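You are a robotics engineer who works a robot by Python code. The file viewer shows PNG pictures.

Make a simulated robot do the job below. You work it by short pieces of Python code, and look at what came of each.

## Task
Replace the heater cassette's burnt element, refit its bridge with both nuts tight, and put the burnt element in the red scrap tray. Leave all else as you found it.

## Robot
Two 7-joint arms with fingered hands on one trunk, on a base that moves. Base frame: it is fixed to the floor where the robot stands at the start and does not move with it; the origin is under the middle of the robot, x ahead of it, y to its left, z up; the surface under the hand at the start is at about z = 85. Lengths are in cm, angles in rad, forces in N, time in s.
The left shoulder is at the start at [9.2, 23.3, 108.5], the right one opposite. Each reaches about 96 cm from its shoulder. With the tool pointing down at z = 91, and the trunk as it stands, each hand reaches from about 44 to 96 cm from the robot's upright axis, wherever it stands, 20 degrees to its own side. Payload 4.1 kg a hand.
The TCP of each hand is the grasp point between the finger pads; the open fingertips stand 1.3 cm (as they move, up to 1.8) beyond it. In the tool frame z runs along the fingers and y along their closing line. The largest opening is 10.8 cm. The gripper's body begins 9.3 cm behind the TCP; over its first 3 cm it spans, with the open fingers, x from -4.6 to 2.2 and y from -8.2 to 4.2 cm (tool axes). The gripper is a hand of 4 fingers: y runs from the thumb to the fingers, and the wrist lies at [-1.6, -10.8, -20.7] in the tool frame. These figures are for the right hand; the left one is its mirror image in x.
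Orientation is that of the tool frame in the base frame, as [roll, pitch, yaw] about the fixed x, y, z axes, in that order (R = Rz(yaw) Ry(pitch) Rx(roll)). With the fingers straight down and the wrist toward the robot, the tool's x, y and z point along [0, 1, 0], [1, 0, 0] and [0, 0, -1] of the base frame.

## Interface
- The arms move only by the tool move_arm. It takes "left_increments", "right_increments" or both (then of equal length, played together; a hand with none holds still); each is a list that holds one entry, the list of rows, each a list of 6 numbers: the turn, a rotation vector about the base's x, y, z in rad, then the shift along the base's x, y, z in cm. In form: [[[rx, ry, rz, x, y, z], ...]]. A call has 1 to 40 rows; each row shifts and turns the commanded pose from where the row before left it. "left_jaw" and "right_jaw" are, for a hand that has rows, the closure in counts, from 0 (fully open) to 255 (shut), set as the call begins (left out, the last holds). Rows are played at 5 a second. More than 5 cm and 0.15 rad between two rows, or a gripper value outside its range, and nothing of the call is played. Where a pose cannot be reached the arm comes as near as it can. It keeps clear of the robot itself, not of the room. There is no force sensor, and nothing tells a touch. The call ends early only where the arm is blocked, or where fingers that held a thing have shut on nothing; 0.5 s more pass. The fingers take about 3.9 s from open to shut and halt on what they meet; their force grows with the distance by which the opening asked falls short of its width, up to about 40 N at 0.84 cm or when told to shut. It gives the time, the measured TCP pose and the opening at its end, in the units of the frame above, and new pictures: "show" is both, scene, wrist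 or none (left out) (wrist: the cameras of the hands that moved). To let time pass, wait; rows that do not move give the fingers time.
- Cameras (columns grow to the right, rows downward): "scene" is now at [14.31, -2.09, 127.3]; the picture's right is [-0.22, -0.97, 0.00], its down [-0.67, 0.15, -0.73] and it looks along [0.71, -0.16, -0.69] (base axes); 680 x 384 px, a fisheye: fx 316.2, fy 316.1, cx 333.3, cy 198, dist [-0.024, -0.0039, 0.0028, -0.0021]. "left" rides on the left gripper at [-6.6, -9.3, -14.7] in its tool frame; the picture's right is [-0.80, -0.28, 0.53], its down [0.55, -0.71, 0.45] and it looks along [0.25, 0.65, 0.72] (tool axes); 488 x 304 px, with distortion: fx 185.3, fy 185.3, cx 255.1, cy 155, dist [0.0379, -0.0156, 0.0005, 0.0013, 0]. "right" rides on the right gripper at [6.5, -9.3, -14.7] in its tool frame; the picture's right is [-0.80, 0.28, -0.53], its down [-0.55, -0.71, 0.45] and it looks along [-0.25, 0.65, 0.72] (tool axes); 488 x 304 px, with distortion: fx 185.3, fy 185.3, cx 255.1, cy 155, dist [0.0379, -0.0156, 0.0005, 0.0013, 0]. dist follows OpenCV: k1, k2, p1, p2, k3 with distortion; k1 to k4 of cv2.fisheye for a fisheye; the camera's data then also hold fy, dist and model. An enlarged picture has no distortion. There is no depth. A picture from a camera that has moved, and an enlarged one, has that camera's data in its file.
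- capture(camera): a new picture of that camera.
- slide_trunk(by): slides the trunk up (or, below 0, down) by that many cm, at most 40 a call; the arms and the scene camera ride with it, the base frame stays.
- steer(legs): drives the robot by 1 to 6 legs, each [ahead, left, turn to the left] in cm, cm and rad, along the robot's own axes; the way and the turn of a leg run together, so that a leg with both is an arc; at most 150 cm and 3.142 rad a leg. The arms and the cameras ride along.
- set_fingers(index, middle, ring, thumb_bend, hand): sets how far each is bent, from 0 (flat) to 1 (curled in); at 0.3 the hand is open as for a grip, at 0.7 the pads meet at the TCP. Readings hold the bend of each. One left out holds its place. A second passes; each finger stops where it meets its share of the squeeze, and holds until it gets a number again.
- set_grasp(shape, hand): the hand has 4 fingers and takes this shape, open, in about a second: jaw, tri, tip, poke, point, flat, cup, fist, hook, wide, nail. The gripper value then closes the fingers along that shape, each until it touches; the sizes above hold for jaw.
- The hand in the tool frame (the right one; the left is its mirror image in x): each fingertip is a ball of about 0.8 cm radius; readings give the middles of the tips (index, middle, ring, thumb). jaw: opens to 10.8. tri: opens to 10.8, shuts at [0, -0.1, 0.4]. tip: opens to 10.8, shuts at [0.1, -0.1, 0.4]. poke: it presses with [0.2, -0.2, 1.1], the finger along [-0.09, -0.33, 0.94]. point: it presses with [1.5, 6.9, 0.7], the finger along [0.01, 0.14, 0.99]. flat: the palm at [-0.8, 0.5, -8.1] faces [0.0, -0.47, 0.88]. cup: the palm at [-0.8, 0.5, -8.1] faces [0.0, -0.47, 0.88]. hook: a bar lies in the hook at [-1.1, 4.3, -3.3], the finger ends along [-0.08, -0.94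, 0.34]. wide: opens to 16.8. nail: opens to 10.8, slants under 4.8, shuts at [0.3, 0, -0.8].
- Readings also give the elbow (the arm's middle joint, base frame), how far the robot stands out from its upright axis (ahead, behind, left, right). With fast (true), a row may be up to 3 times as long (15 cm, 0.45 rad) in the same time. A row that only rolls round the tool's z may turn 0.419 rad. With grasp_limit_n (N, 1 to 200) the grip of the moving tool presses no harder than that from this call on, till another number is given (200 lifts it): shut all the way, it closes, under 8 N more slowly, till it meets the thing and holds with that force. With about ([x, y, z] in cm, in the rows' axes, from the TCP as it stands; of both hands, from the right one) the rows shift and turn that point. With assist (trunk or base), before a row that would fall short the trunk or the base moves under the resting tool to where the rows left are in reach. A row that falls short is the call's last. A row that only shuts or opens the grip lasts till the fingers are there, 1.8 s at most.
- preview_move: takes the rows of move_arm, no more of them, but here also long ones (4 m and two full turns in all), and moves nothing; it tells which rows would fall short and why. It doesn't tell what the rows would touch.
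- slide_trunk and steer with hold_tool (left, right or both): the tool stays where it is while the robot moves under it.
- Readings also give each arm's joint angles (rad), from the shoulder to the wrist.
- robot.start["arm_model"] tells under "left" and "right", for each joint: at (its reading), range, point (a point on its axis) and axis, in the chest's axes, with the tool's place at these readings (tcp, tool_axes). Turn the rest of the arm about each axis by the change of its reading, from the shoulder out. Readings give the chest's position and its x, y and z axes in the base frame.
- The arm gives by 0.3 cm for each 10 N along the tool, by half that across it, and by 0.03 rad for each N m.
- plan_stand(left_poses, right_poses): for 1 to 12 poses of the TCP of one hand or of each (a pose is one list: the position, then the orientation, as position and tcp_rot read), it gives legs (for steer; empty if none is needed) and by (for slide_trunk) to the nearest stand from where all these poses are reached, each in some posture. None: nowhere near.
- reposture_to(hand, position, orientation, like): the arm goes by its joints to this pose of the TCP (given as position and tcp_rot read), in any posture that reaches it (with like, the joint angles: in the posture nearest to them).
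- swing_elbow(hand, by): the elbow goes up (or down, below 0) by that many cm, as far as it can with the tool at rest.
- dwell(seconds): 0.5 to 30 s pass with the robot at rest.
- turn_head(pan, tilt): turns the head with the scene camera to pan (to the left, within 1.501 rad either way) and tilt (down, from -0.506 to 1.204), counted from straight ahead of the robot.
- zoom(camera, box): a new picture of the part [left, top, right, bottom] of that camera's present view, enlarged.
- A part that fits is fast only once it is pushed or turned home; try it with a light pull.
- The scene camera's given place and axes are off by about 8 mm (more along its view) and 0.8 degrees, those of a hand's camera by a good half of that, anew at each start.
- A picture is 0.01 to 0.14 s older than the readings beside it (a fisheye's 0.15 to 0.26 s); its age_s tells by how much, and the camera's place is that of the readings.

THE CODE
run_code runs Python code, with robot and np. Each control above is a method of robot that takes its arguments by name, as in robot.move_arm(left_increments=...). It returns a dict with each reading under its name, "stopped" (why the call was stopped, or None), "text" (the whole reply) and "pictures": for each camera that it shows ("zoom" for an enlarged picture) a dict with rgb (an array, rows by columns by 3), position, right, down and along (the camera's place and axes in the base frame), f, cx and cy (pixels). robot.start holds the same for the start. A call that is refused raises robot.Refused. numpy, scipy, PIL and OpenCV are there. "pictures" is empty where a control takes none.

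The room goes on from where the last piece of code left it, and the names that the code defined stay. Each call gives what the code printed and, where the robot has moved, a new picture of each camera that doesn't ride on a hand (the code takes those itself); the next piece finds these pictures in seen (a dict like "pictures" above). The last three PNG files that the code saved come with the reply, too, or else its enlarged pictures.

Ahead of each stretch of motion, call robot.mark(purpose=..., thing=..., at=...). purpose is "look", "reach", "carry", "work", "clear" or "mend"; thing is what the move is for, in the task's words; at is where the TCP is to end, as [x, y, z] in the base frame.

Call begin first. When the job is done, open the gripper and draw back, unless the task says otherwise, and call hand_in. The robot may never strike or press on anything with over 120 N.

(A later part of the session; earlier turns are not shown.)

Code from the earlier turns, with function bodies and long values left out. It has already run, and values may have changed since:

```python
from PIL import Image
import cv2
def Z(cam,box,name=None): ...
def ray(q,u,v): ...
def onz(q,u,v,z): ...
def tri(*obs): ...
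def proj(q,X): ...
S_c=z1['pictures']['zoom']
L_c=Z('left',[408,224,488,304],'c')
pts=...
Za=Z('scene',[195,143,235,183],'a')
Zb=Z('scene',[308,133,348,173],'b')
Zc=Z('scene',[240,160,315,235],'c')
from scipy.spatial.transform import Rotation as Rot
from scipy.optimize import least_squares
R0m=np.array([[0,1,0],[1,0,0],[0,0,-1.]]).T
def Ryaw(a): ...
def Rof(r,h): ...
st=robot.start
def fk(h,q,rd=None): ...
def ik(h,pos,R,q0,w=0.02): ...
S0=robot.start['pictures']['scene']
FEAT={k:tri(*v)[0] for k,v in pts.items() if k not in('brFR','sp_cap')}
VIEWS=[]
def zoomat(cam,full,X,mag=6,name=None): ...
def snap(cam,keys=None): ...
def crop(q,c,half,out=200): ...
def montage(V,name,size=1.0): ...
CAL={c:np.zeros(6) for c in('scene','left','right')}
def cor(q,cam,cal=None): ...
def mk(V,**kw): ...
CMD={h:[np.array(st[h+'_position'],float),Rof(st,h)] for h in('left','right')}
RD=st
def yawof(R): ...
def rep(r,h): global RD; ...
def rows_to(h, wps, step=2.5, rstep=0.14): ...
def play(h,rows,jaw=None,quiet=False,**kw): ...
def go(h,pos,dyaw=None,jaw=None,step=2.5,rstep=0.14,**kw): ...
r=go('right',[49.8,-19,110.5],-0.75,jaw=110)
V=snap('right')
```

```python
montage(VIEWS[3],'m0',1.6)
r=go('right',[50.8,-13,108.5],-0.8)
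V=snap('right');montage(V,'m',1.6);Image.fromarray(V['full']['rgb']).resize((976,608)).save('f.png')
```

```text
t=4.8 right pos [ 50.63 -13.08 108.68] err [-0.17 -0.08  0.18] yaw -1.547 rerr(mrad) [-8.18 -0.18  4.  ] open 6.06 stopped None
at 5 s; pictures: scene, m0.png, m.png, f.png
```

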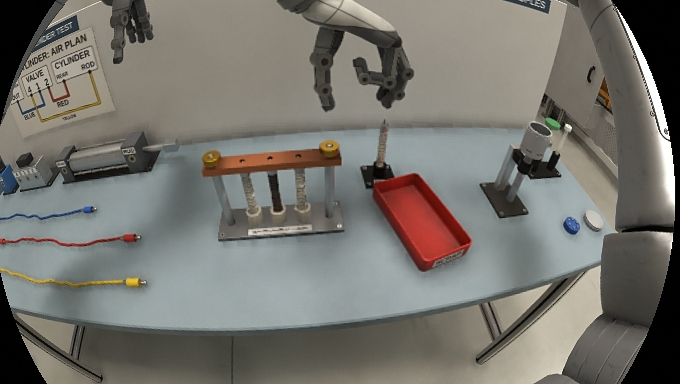

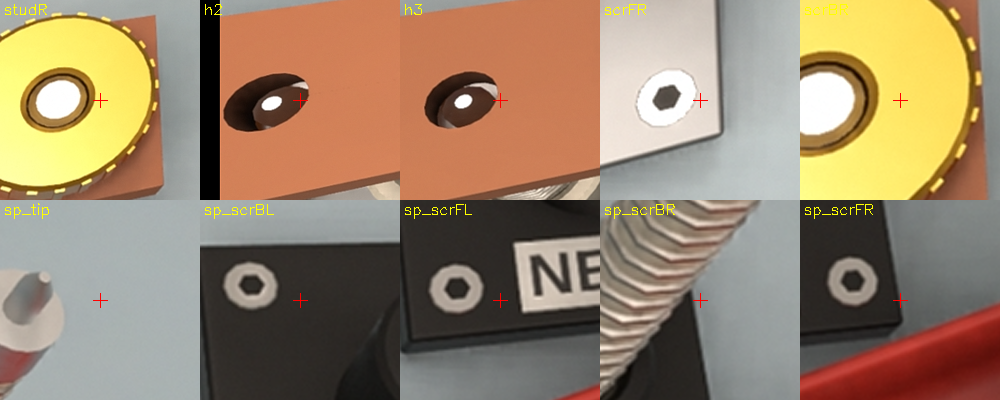

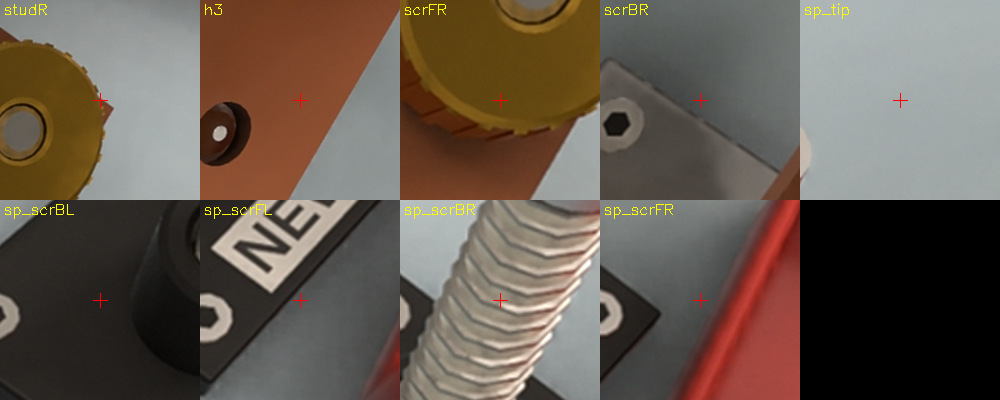

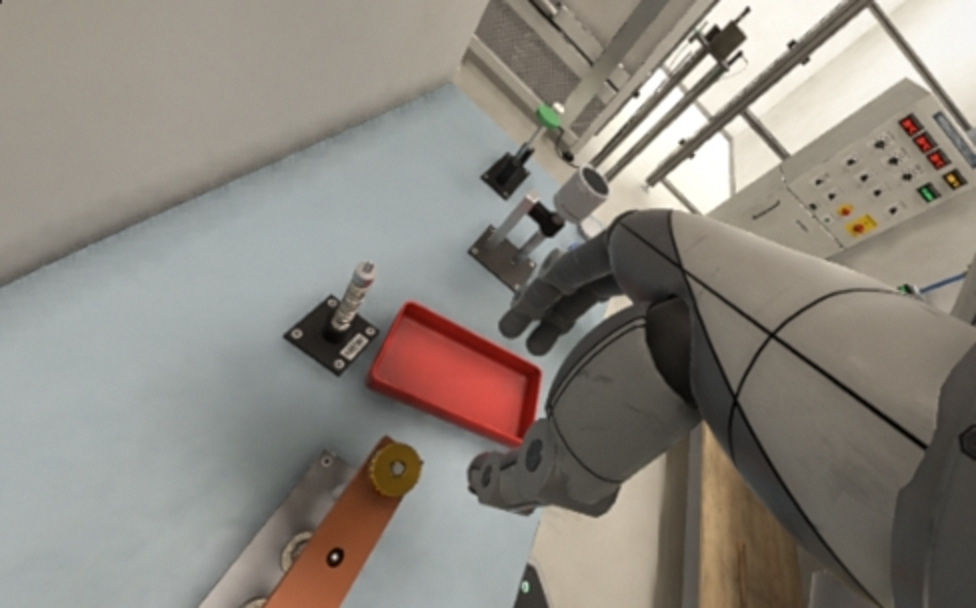

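```python
mk(VIEWS[3],studR=(58.5,99),h2=(266,102),h3=(461,100),scrFR=(666.5,97.5),sp_tip=(44.5,277.5),sp_scrBL=(251,285),sp_scrFL=(456.5,288),sp_scrFR=(853,281))
mk(VIEWS[4],studR=(21,131.5),scrBR=(617,124))
GROUPS=[['studR','studL'],['h1','h2','h3'],['scrFR','scrBR','scrFL','scrBL'],['sp_scrBL','sp_scrFL','sp_scrBR','sp_scrFR']]
def BA(verbose=True):
    global CAL
    VS=[V for V in VIEWS if V['obs']]
    keys=sorted({k for V in VS for k in V['obs']});cams=['scene','left','right']
    x0=np.r_[np.concatenate([CAL[c] for c in cams]),np.concatenate([FEAT[k] for k in keys]),np.zeros(6*len(VS))]
    def un(x): return {c:x[6*i:6*i+6] for i,c in enumerate(cams)},{k:x[18+3*i:21+3*i] for i,k in enumerate(keys)},x[18+3*len(keys):].reshape(-1,6)
    def f(x,det=False):
        cal,P,N=un(x);res=[];D=[]
        for i,V in enumerate(VS):
            for k,uv in V['obs'].items():
                q=cor(V['z'][k],V['cam'],{V['cam']:cal[V['cam']]+N[i]});o,d=ray(q,*uv);w=P[k]-o
                e=np.cross(d,w/np.linalg.norm(w));res+=list(e/0.0007);D.append((V['cam'],i,k,np.linalg.norm(e)*np.linalg.norm(w)))
            res+=list(N[i][:3]/0.03)+list(N[i][3:]/0.001)
        for c in cams:
            s=1 if c=='scene' else 0.6
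            res+=list(cal[c][:3]/(np.array([0.6,0.6,1.0])*s))+list(cal[c][3:]/(0.012*s))
        for g in GROUPS:
            z=np.array([P[k][2] for k in g if k in P])
            if len(z)>1: res+=list((z-z.mean())/0.01)
        for k in keys: res+=list((P[k]-FEAT[k])/30)
        return D if det else np.array(res)
    s=least_squares(f,x0,x_scale='jac');cal,P,N=un(s.x);C=np.linalg.inv(s.jac.T@s.jac);sd=un(np.sqrt(np.diag(C)))
    CAL=cal;FEAT.update(P)
    for V,n in zip(VS,N): V['n']=n
    if verbose:
        print('cost',s.cost)
        for c in cams: print(c,cal[c][:3],cal[c][3:]*1000,'sd',sd[0][c][:3],sd[0][c][3:]*1000)
        for k in keys: print(k,P[k],sd[1][k])
        print([(d[0],d[1],d[2],round(d[3],3)) for d in f(s.x,True) if d[3]>0.05])
        print(np.c_[N[:,:3],N[:,3:]*1000])
BA();montage(VIEWS[4],'m',1.0);None
```

```text
cost 8.254131640351426
scene [-0.29 -0.39  1.35] [-9.86  0.02 -7.91] sd [0.27 0.36 0.47] [4.75 4.5  4.32]
left [-0.02 -0.09  0.25] [ 1.15 -0.94 -0.72] sd [0.33 0.28 0.37] [6.89 6.81 6.75]
right [-0.04 -0.43  0.54] [-3.3   1.92 -3.39] sd [0.21 0.19 0.34] [3.83 3.17 3.83]
h1 [53.42  3.04 99.42] [0.16 0.22 0.4 ]
h2 [53.01 -1.09 99.42] [0.12 0.18 0.4 ]
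h3 [52.6  -5.21 99.42] [0.11 0.14 0.4 ]
scrBL [56.73  8.62 86.32] [0.23 0.3  0.47]
scrBR [ 54.68 -11.35  86.32] [0.08 0.1  0.47]
scrFL [51.33  9.18 86.32] [0.19 0.29 0.47]
scrFR [ 49.39 -10.83  86.32] [0.11 0.11 0.47]
sp_scrBL [ 63.46 -19.52  86.35] [0.08 0.06 0.48]
sp_scrBR [ 63.   -24.22  86.35] [0.09 0.07 0.48]
sp_scrFL [ 58.76 -19.06  86.35] [0.07 0.06 0.48]
sp_scrFR [ 58.3  -23.77  86.35] [0.07 0.06 0.48]
sp_tip [ 60.86 -21.65  99.28] [0.07 0.05 0.41]
studL [ 53.84   7.54 100.89] [0.19 0.25 0.39]
studR [ 52.18  -9.72 100.89] [0.09 0.11 0.39]
[]
[[-0.   -0.    0.   -0.07  0.   -0.05]
 [ 0.01  0.02  0.01 -0.36  0.37 -0.67]
 [-0.   -0.    0.    0.02 -0.02 -0.01]
 [-0.04 -0.02 -0.01  0.15 -1.03  0.83]
 [ 0.03 -0.    0.01  0.15  0.69 -0.22]]
at 5 s; pictures: m.png
```

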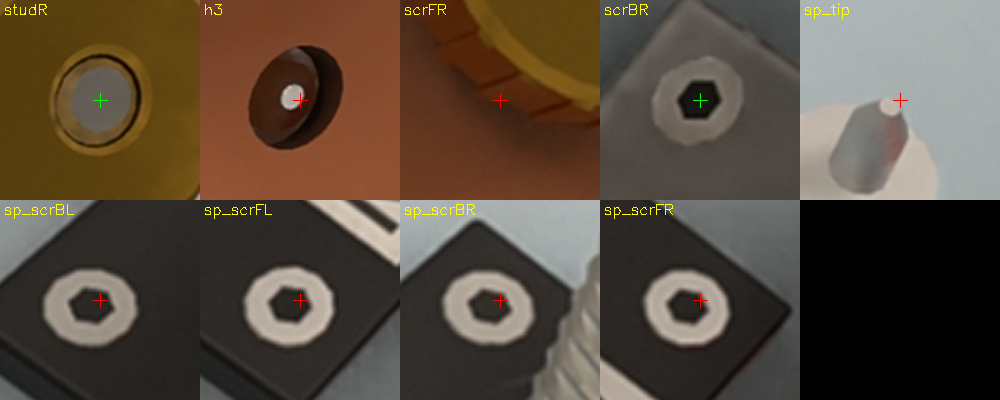

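```python
mk(VIEWS[4],studR=(102,99),h3=(295.5,98),scrBR=(698.5,100),sp_tip=(890,105),sp_scrBL=(91,306),sp_scrFL=(290,305),sp_scrBR=(489.5,306.5),sp_scrFR=(687,306.5))
BA()
def tips(r,h): return np.array(r[h+'_position'])+np.array(r[h+'_fingertips'])@Rof(r,h).T
def draw_ball(im,q,X,rad,col=(0,255,0)):
    o=q['position'];d=(X-o)/np.linalg.norm(X-o);a=np.cross(d,[0.1,0.2,1]);a/=np.linalg.norm(a);b=np.cross(d,a)
    P=np.array([proj(q,X+rad*(a*np.cos(t)+b*np.sin(t))) for t in np.linspace(0,2*np.pi,40)])
    cv2.polylines(im,[np.round(P*16).astype(np.int32)],True,col,1,cv2.LINE_AA,4)
def draw_circ(im,q,X,rad,col=(0,255,0),n=(0,0,1)):
    n=np.array(n,float);n/=np.linalg.norm(n);a=np.cross(n,[0,1,0]);a/=np.linalg.norm(a);b=np.cross(n,a)
    P=np.array([proj(q,np.array(X)+rad*(a*np.cos(t)+b*np.sin(t))) for t in np.linspace(0,2*np.pi,60)])
    cv2.polylines(im,[np.round(P*16).astype(np.int32)],True,col,1,cv2.LINE_AA,4)
T=tips(RD,'right');print(T,RD['right_fingertips'])
for cam,mag in (('scene',6),('right',2.3)):
    full=robot.capture(camera=cam)['pictures'][cam]
    q=zoomat(cam,full,T[[0,3]].mean(0),mag);im=q['rgb'].copy()
    for X in T[[0,1,3]]: draw_ball(im,cor(q,cam),X,0.8)
    im=Image.fromarray(im);im.resize((int(im.width*1.6),int(im.height*1.6)),Image.LANCZOS).save('t_'+cam+'.png')
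```

```text
cost 10.287370098057185
scene [-0.25 -0.35  1.16] [-11.9   -1.52  -7.49] sd [0.26 0.35 0.44] [4.36 4.35 4.21]
left [-0.07 -0.01  0.28] [ 0.63 -1.45  0.29] sd [0.32 0.28 0.37] [6.87 6.79 6.7 ]
right [-0.   -0.35  0.46] [-2.6   0.73 -2.99] sd [0.21 0.18 0.33] [3.51 2.87 3.75]
h1 [53.38  3.15 99.33] [0.15 0.2  0.39]
h2 [52.95 -1.   99.33] [0.11 0.16 0.4 ]
h3 [52.55 -5.14 99.33] [0.1  0.13 0.39]
scrBL [56.69  8.75 86.12] [0.23 0.27 0.45]
scrBR [ 54.65 -11.3   86.12] [0.08 0.09 0.45]
scrFL [51.3   9.36 86.12] [0.19 0.26 0.45]
scrFR [ 49.33 -10.77  86.12] [0.1  0.1  0.45]
sp_scrBL [ 63.5  -19.51  86.12] [0.07 0.06 0.46]
sp_scrBR [ 63.03 -24.23  86.12] [0.07 0.07 0.46]
sp_scrFL [ 58.77 -19.05  86.12] [0.06 0.06 0.46]
sp_scrFR [ 58.31 -23.77  86.12] [0.06 0.06 0.46]
sp_tip [ 60.88 -21.66  99.13] [0.05 0.05 0.4 ]
studL [ 53.8    7.67 100.82] [0.18 0.23 0.39]
studR [ 52.11  -9.68 100.82] [0.08 0.1  0.39]
[]
[[-0.   -0.    0.   -0.08 -0.01 -0.05]
 [ 0.    0.03  0.01 -0.57  0.41 -0.81]
 [-0.   -0.    0.    0.01 -0.03  0.01]
 [-0.04 -0.02  0.01  0.09 -1.47  0.76]
 [ 0.04 -0.01 -0.01  0.43  1.08 -0.  ]]
[[ 51.6  -16.82 108.3 ]
 [ 49.76 -16.8  108.37]
 [ 47.93 -12.29 114.68]
 [ 50.27  -9.13 108.43]] [[0.88, 3.76, 0.4], [-0.96, 3.7, 0.33], [-2.68, -0.83, -6.0], [-0.27, -3.96, 0.23]]
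at 5 s; pictures: t_scene.png, t_right.png
```

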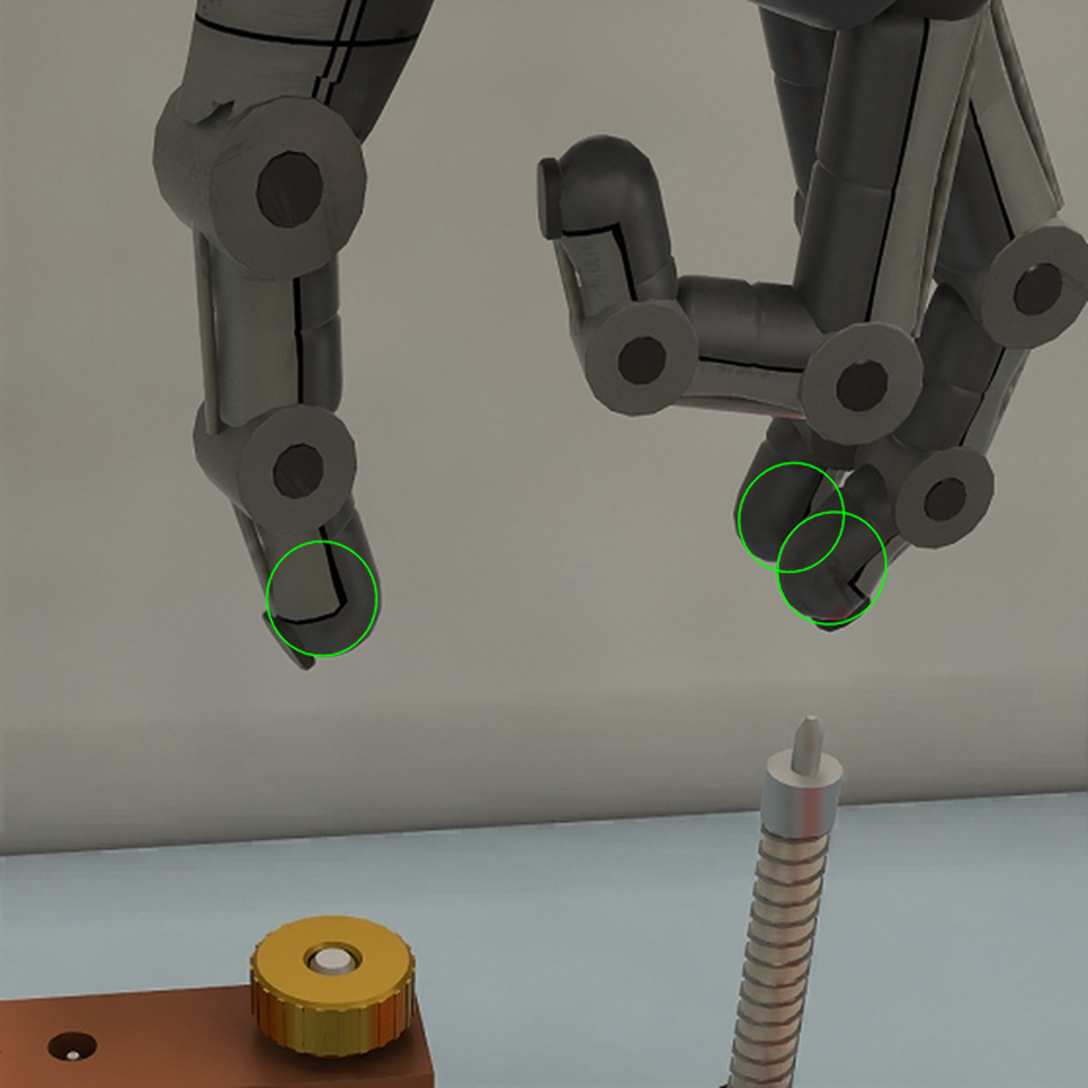

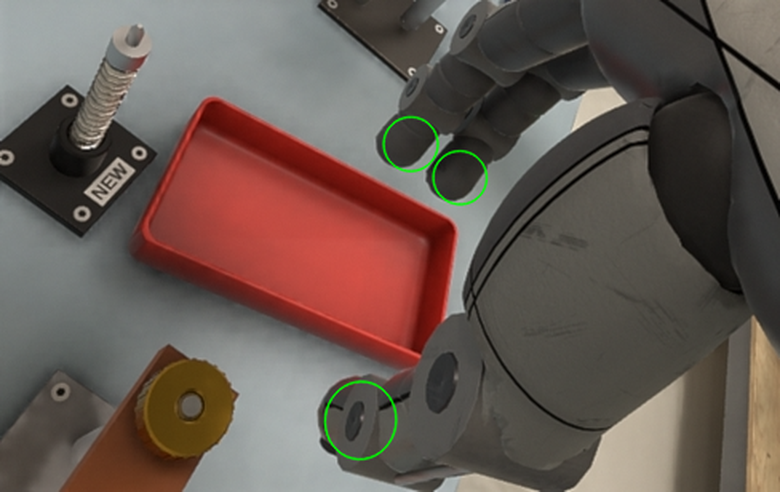

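```python
def corV(V,k):
    return cor(V['z'][k],V['cam'],{V['cam']:CAL[V['cam']]+V.get('n',0)})
q=cor(Zb,'scene');im=q['rgb'].copy();c=FEAT['studR']
for z,rad in ((100.75,1.5),(99.7,1.5),(100.85,0.5)): draw_circ(im,q,[c[0],c[1],z],rad)
Image.fromarray(im[200:480,230:510]).resize((840,840),Image.LANCZOS).save('a.png')
def onvert(q,u,v,xy):
    o,d=ray(q,u,v);t=((np.array(xy[:2])-o[:2])@d[:2])/(d[:2]@d[:2]);return o+t*d
fr=onz(q,444,395,99.33);print('bridge FR top',fr,'bottom',onvert(q,444,446,fr))
qa=cor(Za,'scene');fl=onz(qa,215,414,99.33);print('FL',fl,onvert(qa,236,467,fl),'back edge',onz(qa,600,287,99.33),onz(q,100,319,99.33))
qs=cor(S_c,'scene');pf=onz(qs,605,481,86.05);print('plate',pf,onvert(qs,604,491,pf))
qc=cor(Zc,'scene');print('socket top',onvert(qc,349,433,FEAT['h2']),'capbottom',onvert(qc,299,140,FEAT['h2']))
```

```text
bridge FR top [ 50.45 -11.1   99.33] bottom [ 50.44 -11.13  98.18]
FL [52.52  9.4  99.33] [52.52  9.4  98.15] back edge [54.85  2.97 99.33] [54.01 -5.45 99.33]
plate [ 48.45 -11.46  86.05] [ 48.46 -11.43  85.29]
socket top [52.95 -0.99 88.77] capbottom [52.95 -1.   96.62]
at 5 s; pictures: a.png
```

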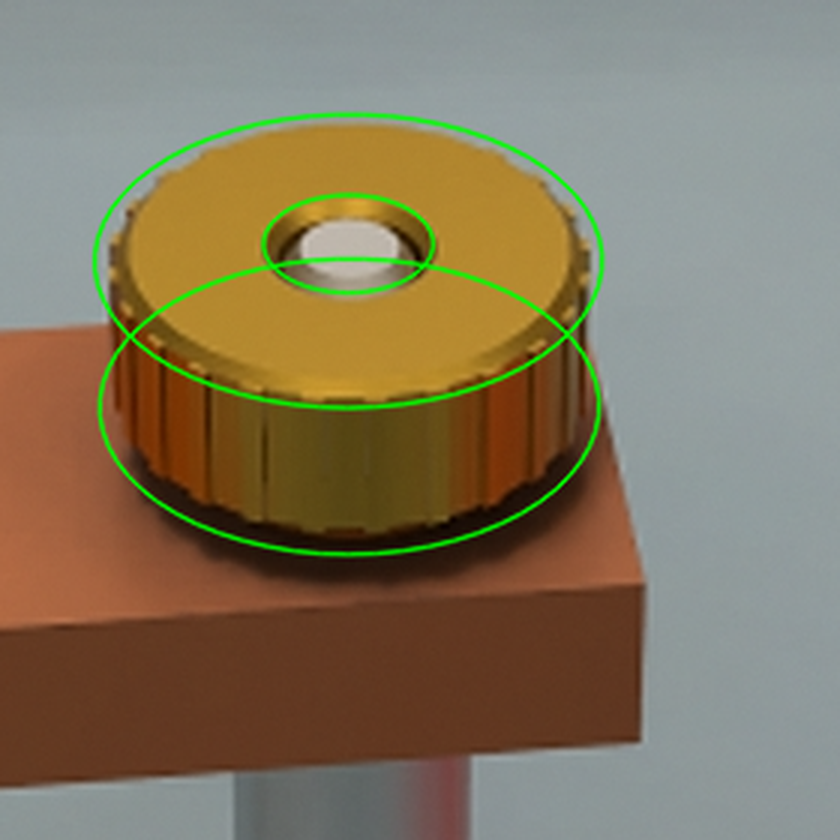

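```python
robot.mark(purpose='reach',thing='right nut',at=[52.1,-9.7,100.8])
r=go('right',[52.1,-9.7,103.6],-1.45,jaw=135)
print(r['right_joint angles'],r['right_elbow'],r['right_fingertips'],r.get("right joints allow a turn about the tool's z of"))
V=snap('right');montage(V,'m');Image.fromarray(V['full']['rgb']).resize((976,608)).save('f.png')
V=snap('scene');montage(V,'m2');None
```

```text
t=7.5 right pos [ 52.    -9.62 103.64] err [-0.1   0.08  0.04] yaw -3.003 rerr(mrad) [-6.8   5.29 -2.02] open 5.04 stopped None
[2.162, 0.733, -2.128, 1.379, -0.433, 1.789, 0.541] [39.41, -30.48, 131.74] [[0.93, 3.25, 0.56], [-1.02, 3.29, 0.56], [-2.74, -0.81, -5.84], [-0.3, -3.36, 0.3]] [2.443, -3.84]
at 7 s; pictures: scene, m.png, f.png, m2.png
```

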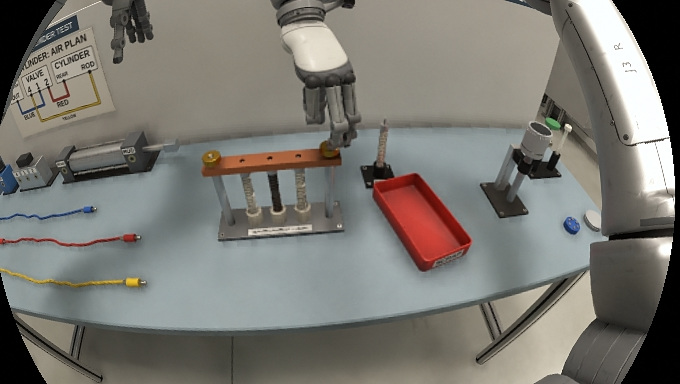

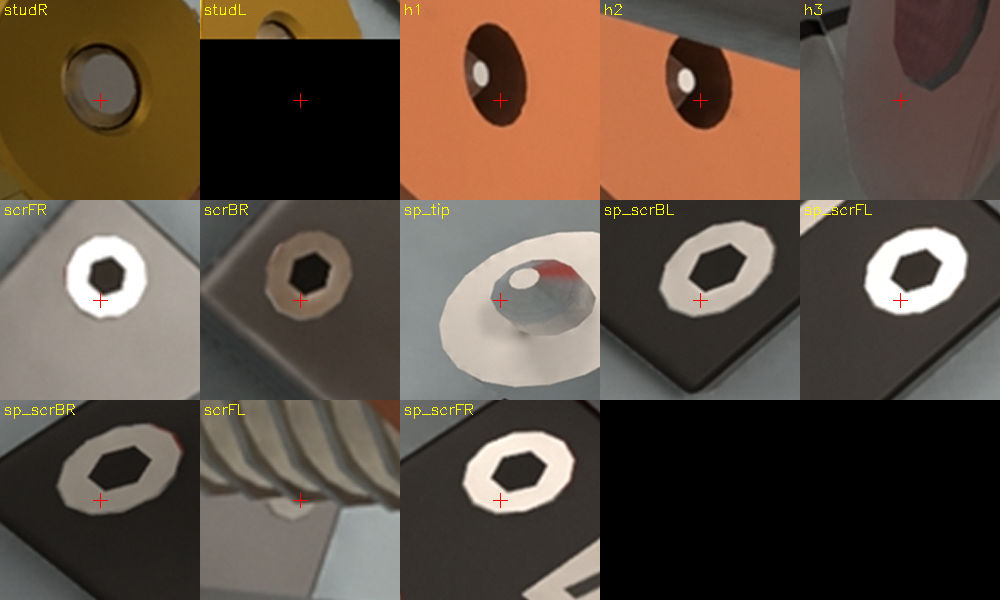

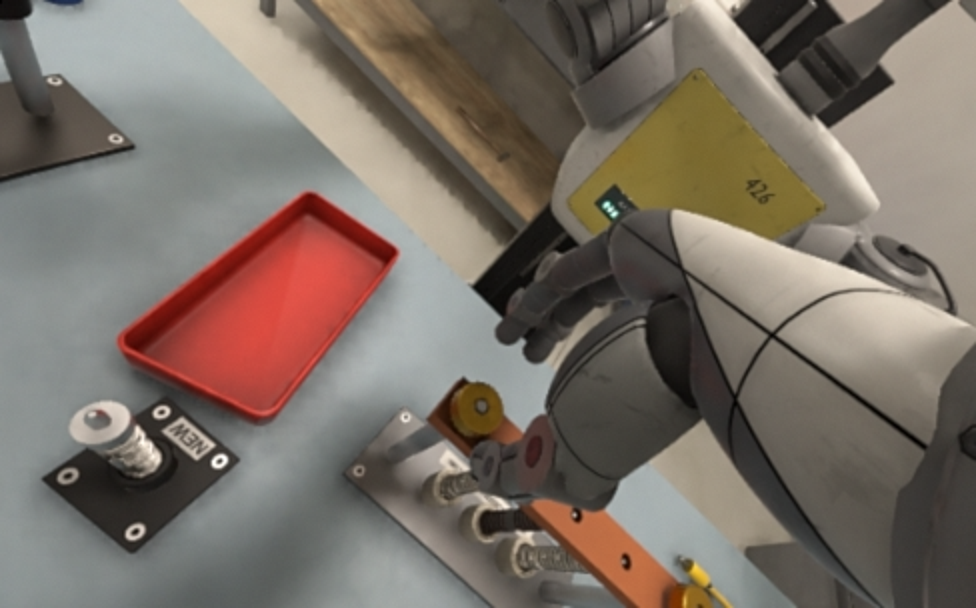

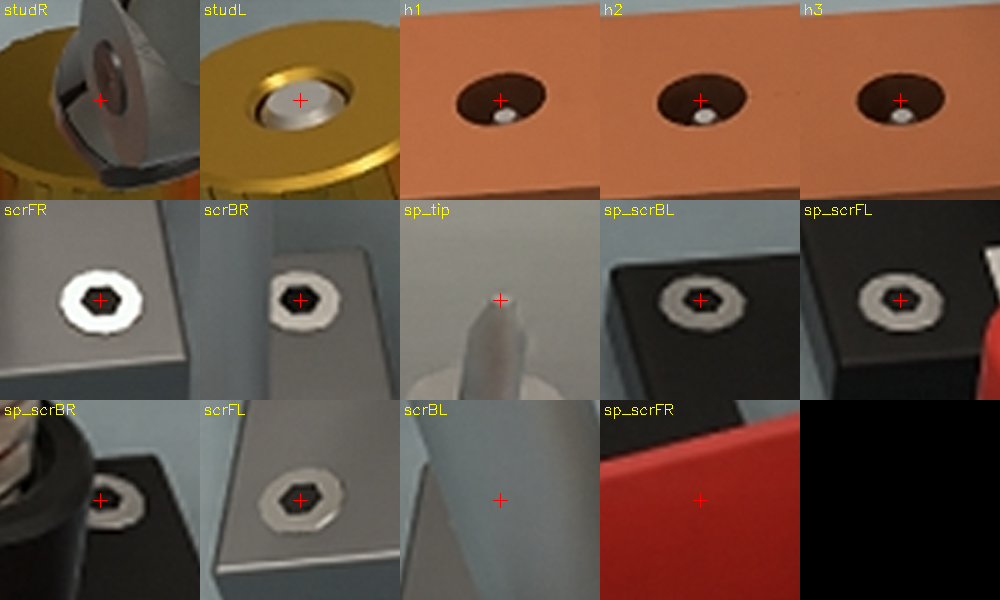

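```python
mk(VIEWS[5],studR=(112,84),h1=(495.5,74.5),h2=(699,81.5),scrFR=(106.5,275.5),scrBR=(309.5,273),sp_tip=(524,278.5),sp_scrBL=(717.5,267.5),sp_scrFL=(916,269.5),sp_scrBR=(119.5,467.5),sp_scrFR=(518.5,471))
BA()
```

```text
cost 17.742967147267915
scene [-0.35 -0.18  0.91] [-10.39   0.45 -10.69] sd [0.2  0.3  0.32] [3.45 3.59 3.41]
left [-0.12  0.12  0.15] [-0.58 -1.31  1.69] sd [0.31 0.25 0.35] [6.82 6.73 6.53]
right [-0.02 -0.3   0.26] [-1.76  3.12 -5.62] sd [0.2  0.17 0.28] [2.35 2.03 2.81]
h1 [53.25  3.26 99.29] [0.08 0.09 0.38]
h2 [52.86 -0.9  99.29] [0.07 0.07 0.38]
h3 [52.45 -5.06 99.29] [0.05 0.05 0.38]
scrBL [56.45  8.87 86.11] [0.18 0.17 0.4 ]
scrBR [ 54.54 -11.28  86.11] [0.04 0.04 0.4 ]
scrFL [51.09  9.41 86.11] [0.13 0.13 0.4 ]
scrFR [ 49.21 -10.77  86.11] [0.04 0.04 0.4 ]
sp_scrBL [ 63.42 -19.51  86.15] [0.05 0.05 0.4 ]
sp_scrBR [ 62.95 -24.25  86.15] [0.06 0.06 0.4 ]
sp_scrFL [ 58.68 -19.06  86.15] [0.04 0.04 0.4 ]
sp_scrFR [ 58.22 -23.8   86.15] [0.05 0.05 0.4 ]
sp_tip [ 60.83 -21.65  99.16] [0.05 0.04 0.38]
studL [ 53.58   7.77 100.83] [0.13 0.11 0.38]
studR [ 52.01  -9.61 100.83] [0.04 0.04 0.38]
[]
[[-0.   -0.    0.   -0.07  0.   -0.07]
 [-0.    0.01 -0.01 -0.77 -0.38 -0.27]
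 [-0.    0.    0.   -0.01 -0.03  0.03]
 [-0.04 -0.03  0.    0.11 -1.26  0.94]
 [ 0.07 -0.01 -0.    1.1   2.26  0.55]
 [-0.02  0.02  0.01 -0.48 -0.56 -1.33]]
at 7 s; pictures: none, as the robot has not moved
```

```python
r=go('right',[52.1,-9.68,100.8],step=1.0)
r=play('right',[[0]*6],jaw=255,grasp_limit_n=30)
print(r['right_fingertips'],r['right_bend']);print(tips(r,'right'))
def look(h,X,name='v',smag=6,hmag=3):
    out=[];Q={}
    for cam,mag in (('scene',smag),(h,hmag)):
        full=robot.capture(camera=cam)['pictures'][cam]
        q=cor(zoomat(cam,cor(full,cam),np.array(X,float),mag),cam);Q[cam]=q
        Image.fromarray(q['rgb']).save(f'{name}_{cam}.png') if cam=='scene' else Image.fromarray(q['rgb']).resize((q['rgb'].shape[1]*2,q['rgb'].shape[0]*2),Image.LANCZOS).save(f'{name}_{cam}.png')
    return Q
Q=look('right',FEAT['studR'])
```

```text
t=8.5 right pos [ 51.98  -9.62 100.86] err [-0.12  0.06  0.06] yaw -3.002 rerr(mrad) [-6.67  4.3  -1.02] open 5.04 stopped None
t=10.6 right pos [ 52.02  -9.64 100.95] err [-0.08  0.04  0.15] yaw -3.002 rerr(mrad) [-6.81  5.29 -1.02] open 1.86 stopped None
[[1.06, 1.48, 0.37], [-0.95, 1.63, 0.27], [-2.68, -0.71, -6.44], [-0.12, -1.75, 0.19]] [0.65, 0.64, 0.98, 0.61]
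[[ 50.7  -10.9  100.59]
 [ 50.27  -8.93 100.68]
 [ 52.36  -6.85 107.37]
 [ 53.74  -9.28 100.75]]
at 11 s; pictures: scene, v_scene.png, v_right.png
```

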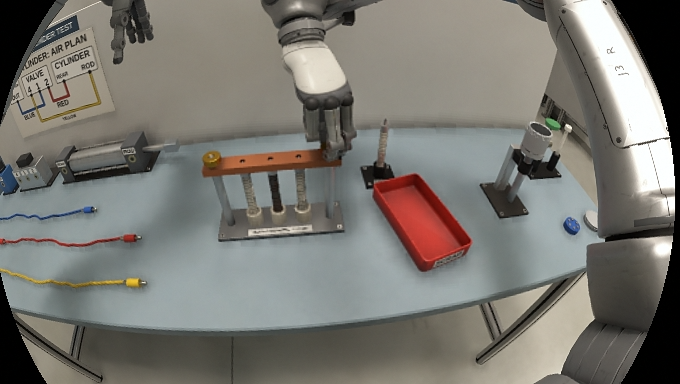

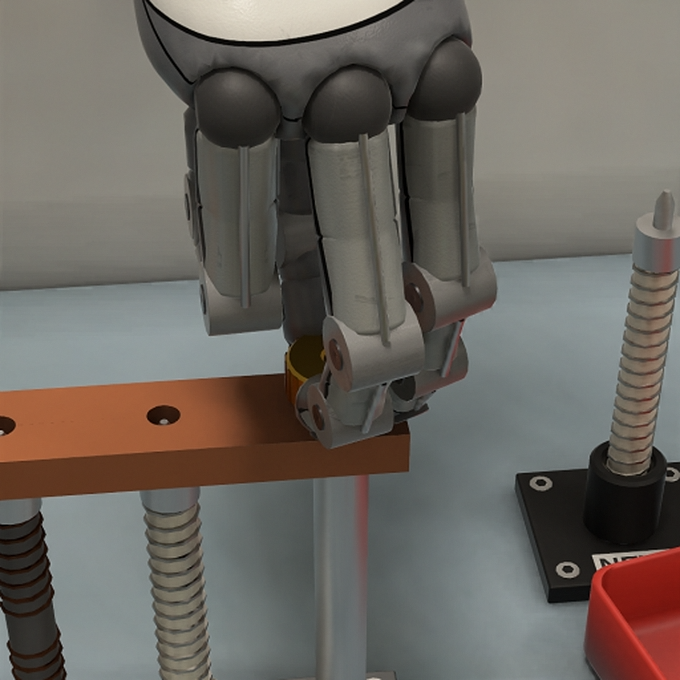

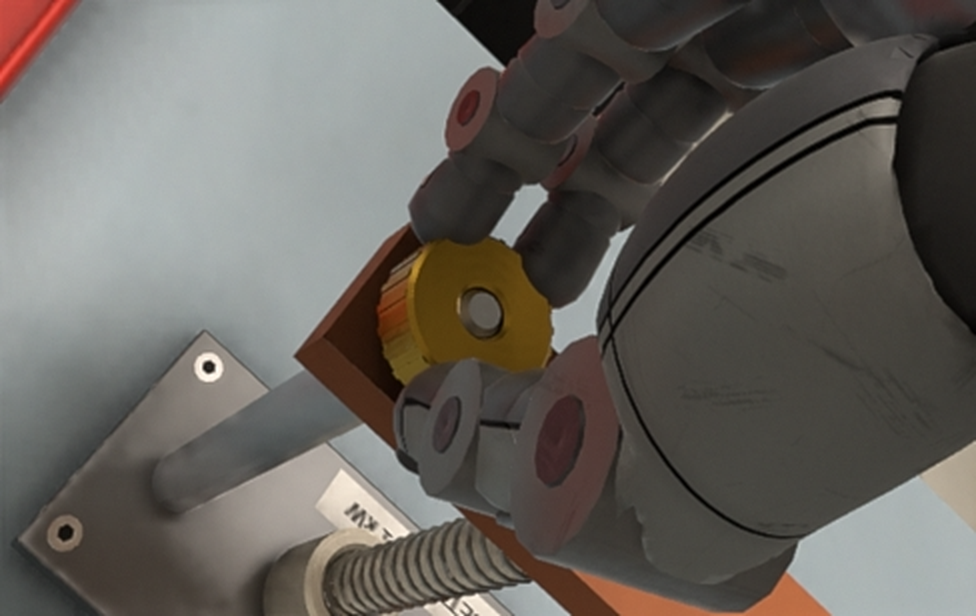

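```python
def overlay(h,Q,circs=(),name='o',balls=True):
    T=tips(RD,h)
    for cam,q in Q.items():
        s=2 if cam!='scene' else 1.5
        q2=dict(q);q2['f']=q['f']*s;q2['cx']=(q['cx']+.5)*s-.5;q2['cy']=(q['cy']+.5)*s-.5
        im=cv2.resize(q['rgb'],None,fx=s,fy=s,interpolation=cv2.INTER_CUBIC)
        im=(255*(im/255.)**0.7).astype(np.uint8)
        if balls:
            for X in T[[0,1,3]]: draw_ball(im,q2,X,0.8)
        for c in circs: draw_circ(im,q2,c[0],c[1],(255,0,0),*c[2:])
        Image.fromarray(im).save(f'{name}_{cam}.png')
c=FEAT['studR']
overlay('right',Q,[([c[0],c[1],100.75],1.4),([c[0],c[1],99.8],1.4)])
```

```text
at 11 s; pictures: o_scene.png, o_right.png
```

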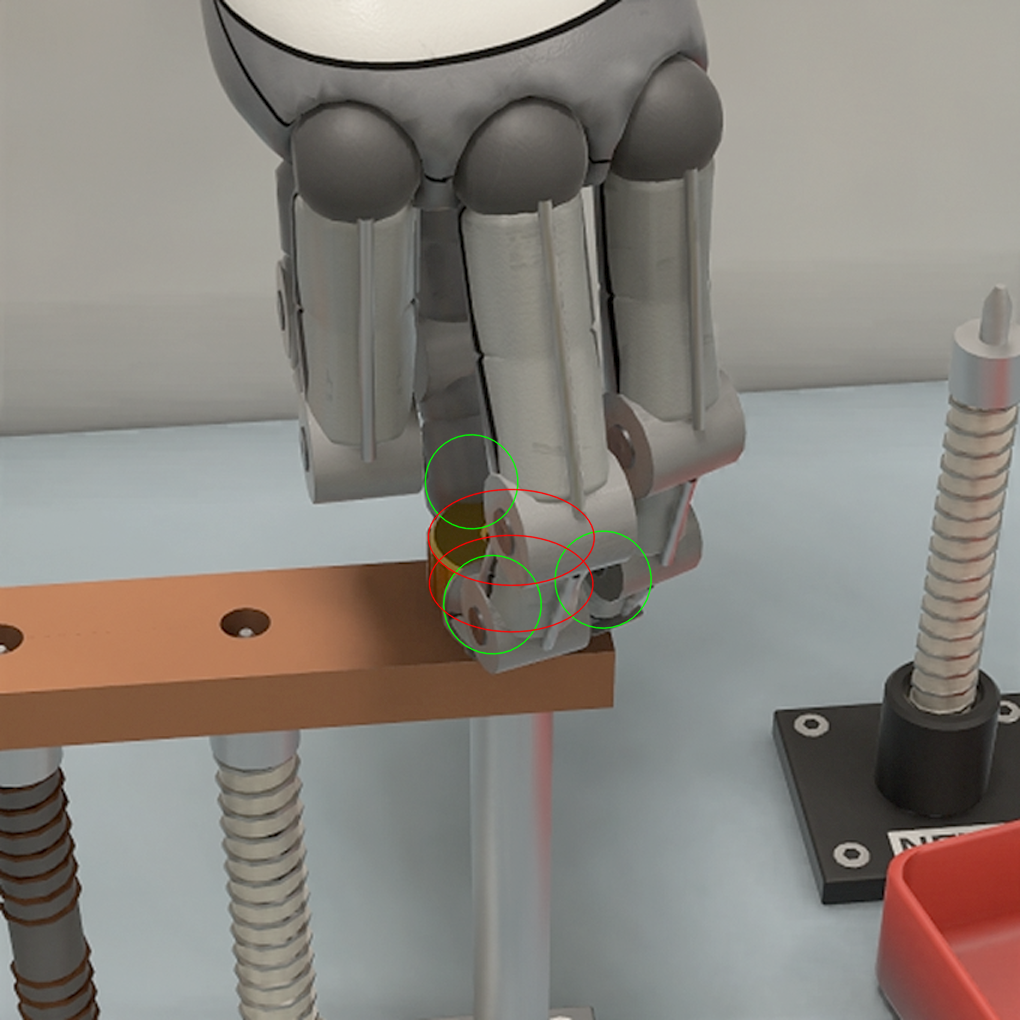

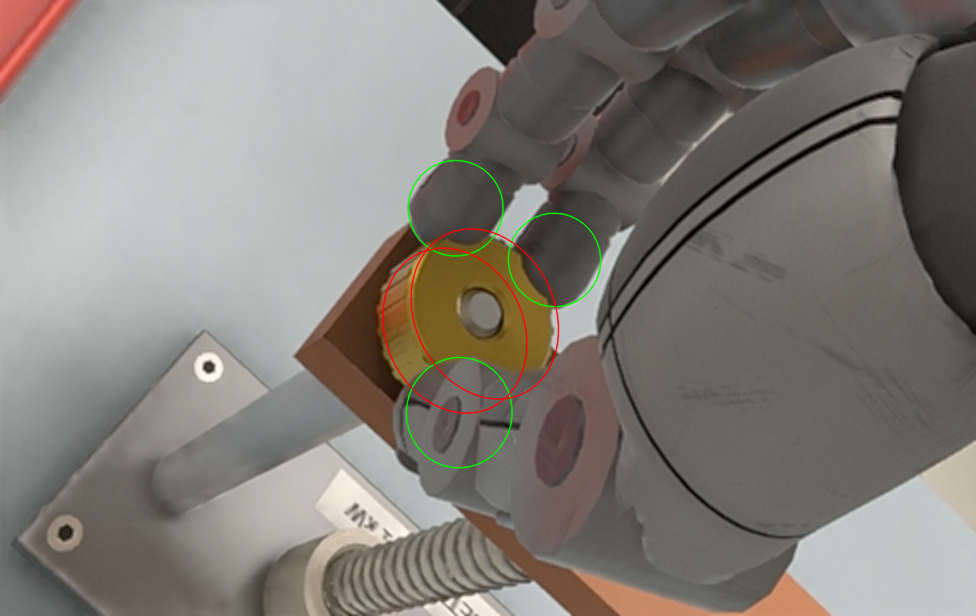

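```python
robot.mark(purpose='mend',thing='right nut',at=[52.0,-9.6,100.4])
r=play('right',[[0]*6],jaw=165)
r=go('right',[52.1,-9.68,100.35],step=1.0);print(r['right_fingertips'])
r=play('right',[[0]*6],jaw=255,grasp_limit_n=25)
print(r['right_fingertips'],r['right_bend']);T=tips(r,'right');print(T,np.linalg.norm(T[:,:2]-c[:2],axis=1))
Q=look('right',FEAT['studR'])
```

```text
t=12.1 right pos [ 52.02  -9.62 100.81] err [-0.08  0.06  0.01] yaw -3.002 rerr(mrad) [-6.67  4.3  -1.02] open 4.01 stopped None
t=12.6 right pos [ 52.17  -9.73 100.5 ] err [ 0.07 -0.05  0.15] yaw -3.002 rerr(mrad) [-6.81  5.29 -1.02] open 4.03 stopped None
[[0.96, 2.73, 0.38], [-0.91, 2.63, 0.51], [-2.67, -0.83, -5.96], [-0.2, -2.82, 0.27]]
t=14.3 right pos [ 52.12  -9.7  100.53] err [ 0.02 -0.02  0.18] yaw -3.005 rerr(mrad) [-7.49 10.25 -4.03] open 2.01 stopped None
[[0.98, 1.75, 0.53], [-0.95, 1.61, 0.41], [-2.74, -0.78, -6.56], [-0.14, -1.97, 0.34]] [0.62, 0.65, 0.99, 0.61]
[[ 50.52 -10.91 100.02]
 [ 50.39  -8.98 100.13]
 [ 52.56  -6.83 107.07]
 [ 54.05  -9.3  100.17]] [1.98 1.74 2.83 2.06]
at 14 s; pictures: scene, v_scene.png, v_right.png
```

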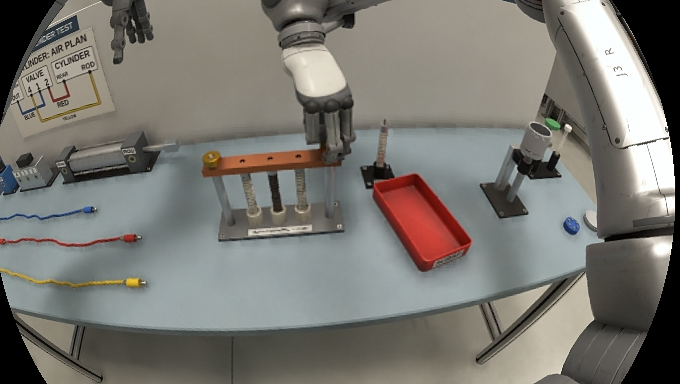

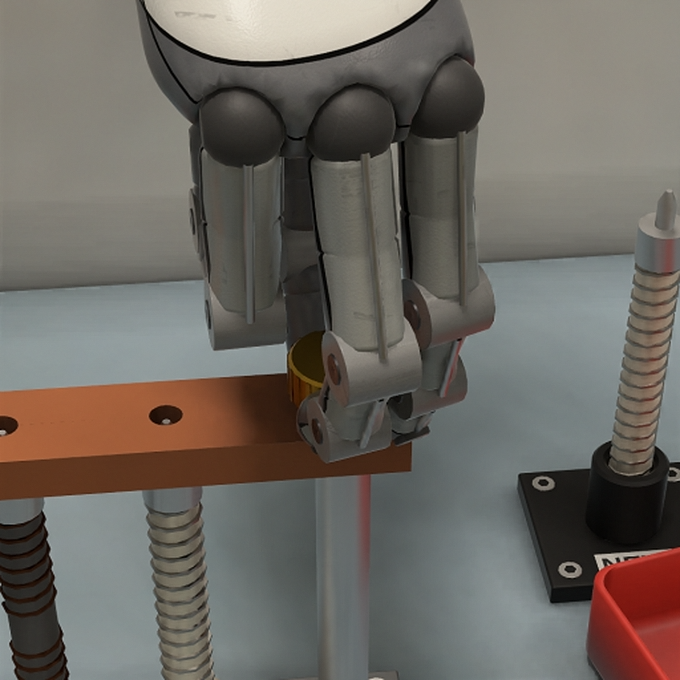

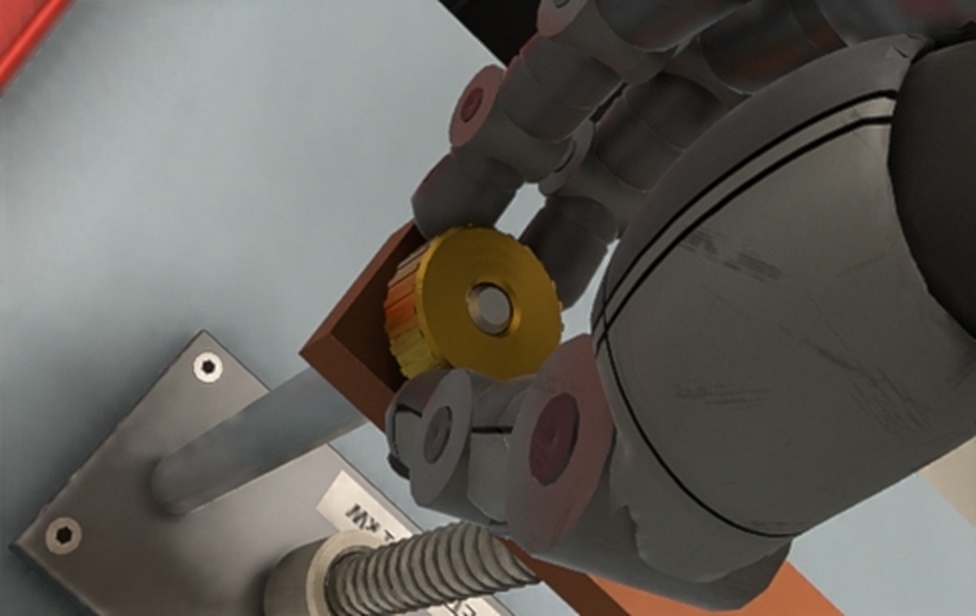

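```python
robot.mark(purpose='work',thing='right nut',at=[52.0,-9.6,100.7])
rows=rows_to('right',[([52.08,-9.66,100.5],0.2),([52.08,-9.6,100.55],1.2)],rstep=0.12)
r=play('right',rows)
print(r['right_fingertips'],r['right_bend']);T=tips(r,'right');print(T,np.linalg.norm(T[:,:2]-c[:2],axis=1))
Q=look('right',FEAT['studR'],smag=10)
```

```text
t=17.2 right pos [ 52.07  -9.63 100.49] err [-0.01 -0.03 -0.06] yaw -1.596 rerr(mrad) [-6.1   3.17  5.01] open 1.8 stopped None
[[1.07, 1.65, 0.41], [-0.89, 1.66, 0.4], [-2.67, -0.43, -7.12], [-0.06, -1.76, 0.3]] [0.64, 0.64, 1.0, 0.61]
[[ 53.1  -11.31 100.08]
 [ 51.14 -11.27 100.1 ]
 [ 49.43  -9.12 107.62]
 [ 52.05  -7.87 100.19]] [2.01 1.87 2.62 1.74]
at 17 s; pictures: scene, v_scene.png, v_right.png
```

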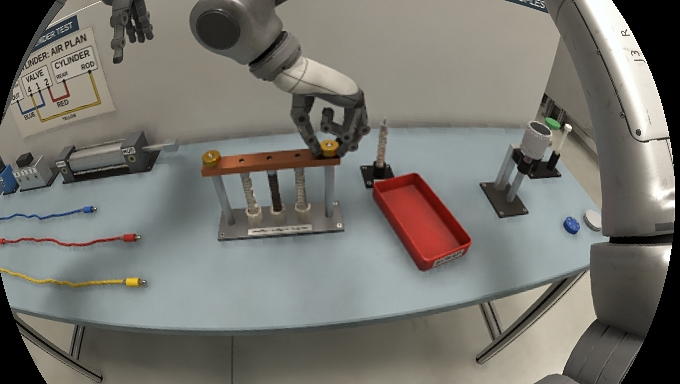

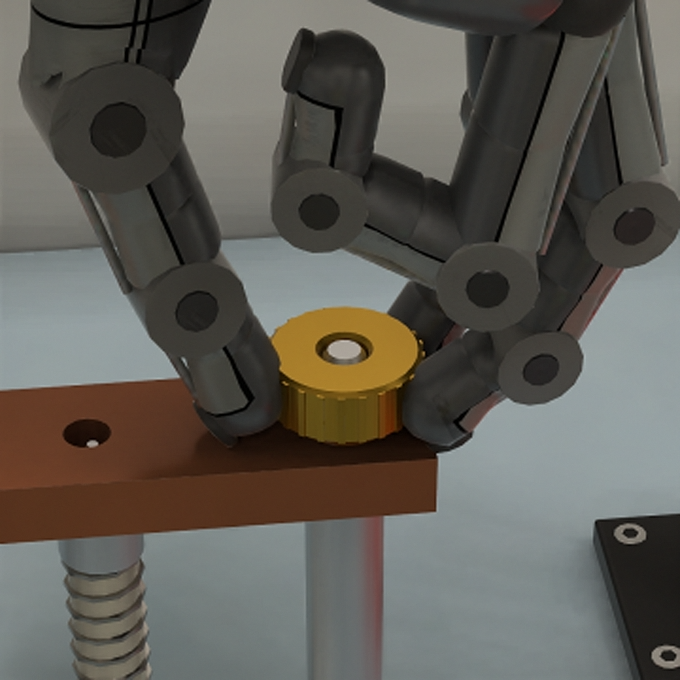

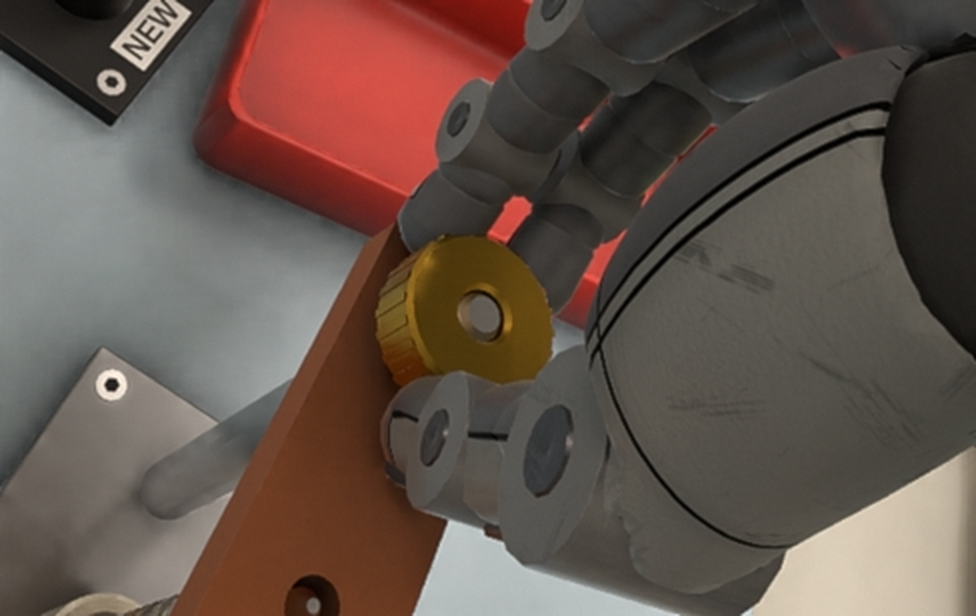

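```python
r=go('right',[52.04,-9.6,100.65],2.2,rstep=0.2)
print(r['right_joint angles'],r['right_elbow'],r.get("right joints allow a turn about the tool's z of"))
print(r['right_fingertips'],r['right_bend']);T=tips(r,'right');print(T,np.linalg.norm(T[:,:2]-c[:2],axis=1))
Q=look('right',FEAT['studR'],smag=10)
```

```text
t=19.9 right pos [ 52.18  -9.82 100.56] err [ 0.14 -0.22 -0.09] yaw 0.604 rerr(mrad) [-2.01 -7.67  5.02] open 1.79 stopped None
[2.004, 1.234, -1.663, 2.047, -1.503, 0.869, -2.45] [32.05, -47.47, 127.76] [5.934, -0.349]
[[1.0, 1.52, 0.37], [-0.89, 1.66, 0.4], [-2.67, -0.43, -7.12], [-0.01, -1.86, 0.3]] [0.64, 0.64, 1.0, 0.61]
[[ 52.86  -8.14 100.19]
 [ 54.05  -9.61 100.17]
 [ 53.31 -12.23 107.7 ]
 [ 50.66 -10.89 100.26]] [1.71 2.04 2.92 1.86]
at 20 s; pictures: scene, v_scene.png, v_right.png
```

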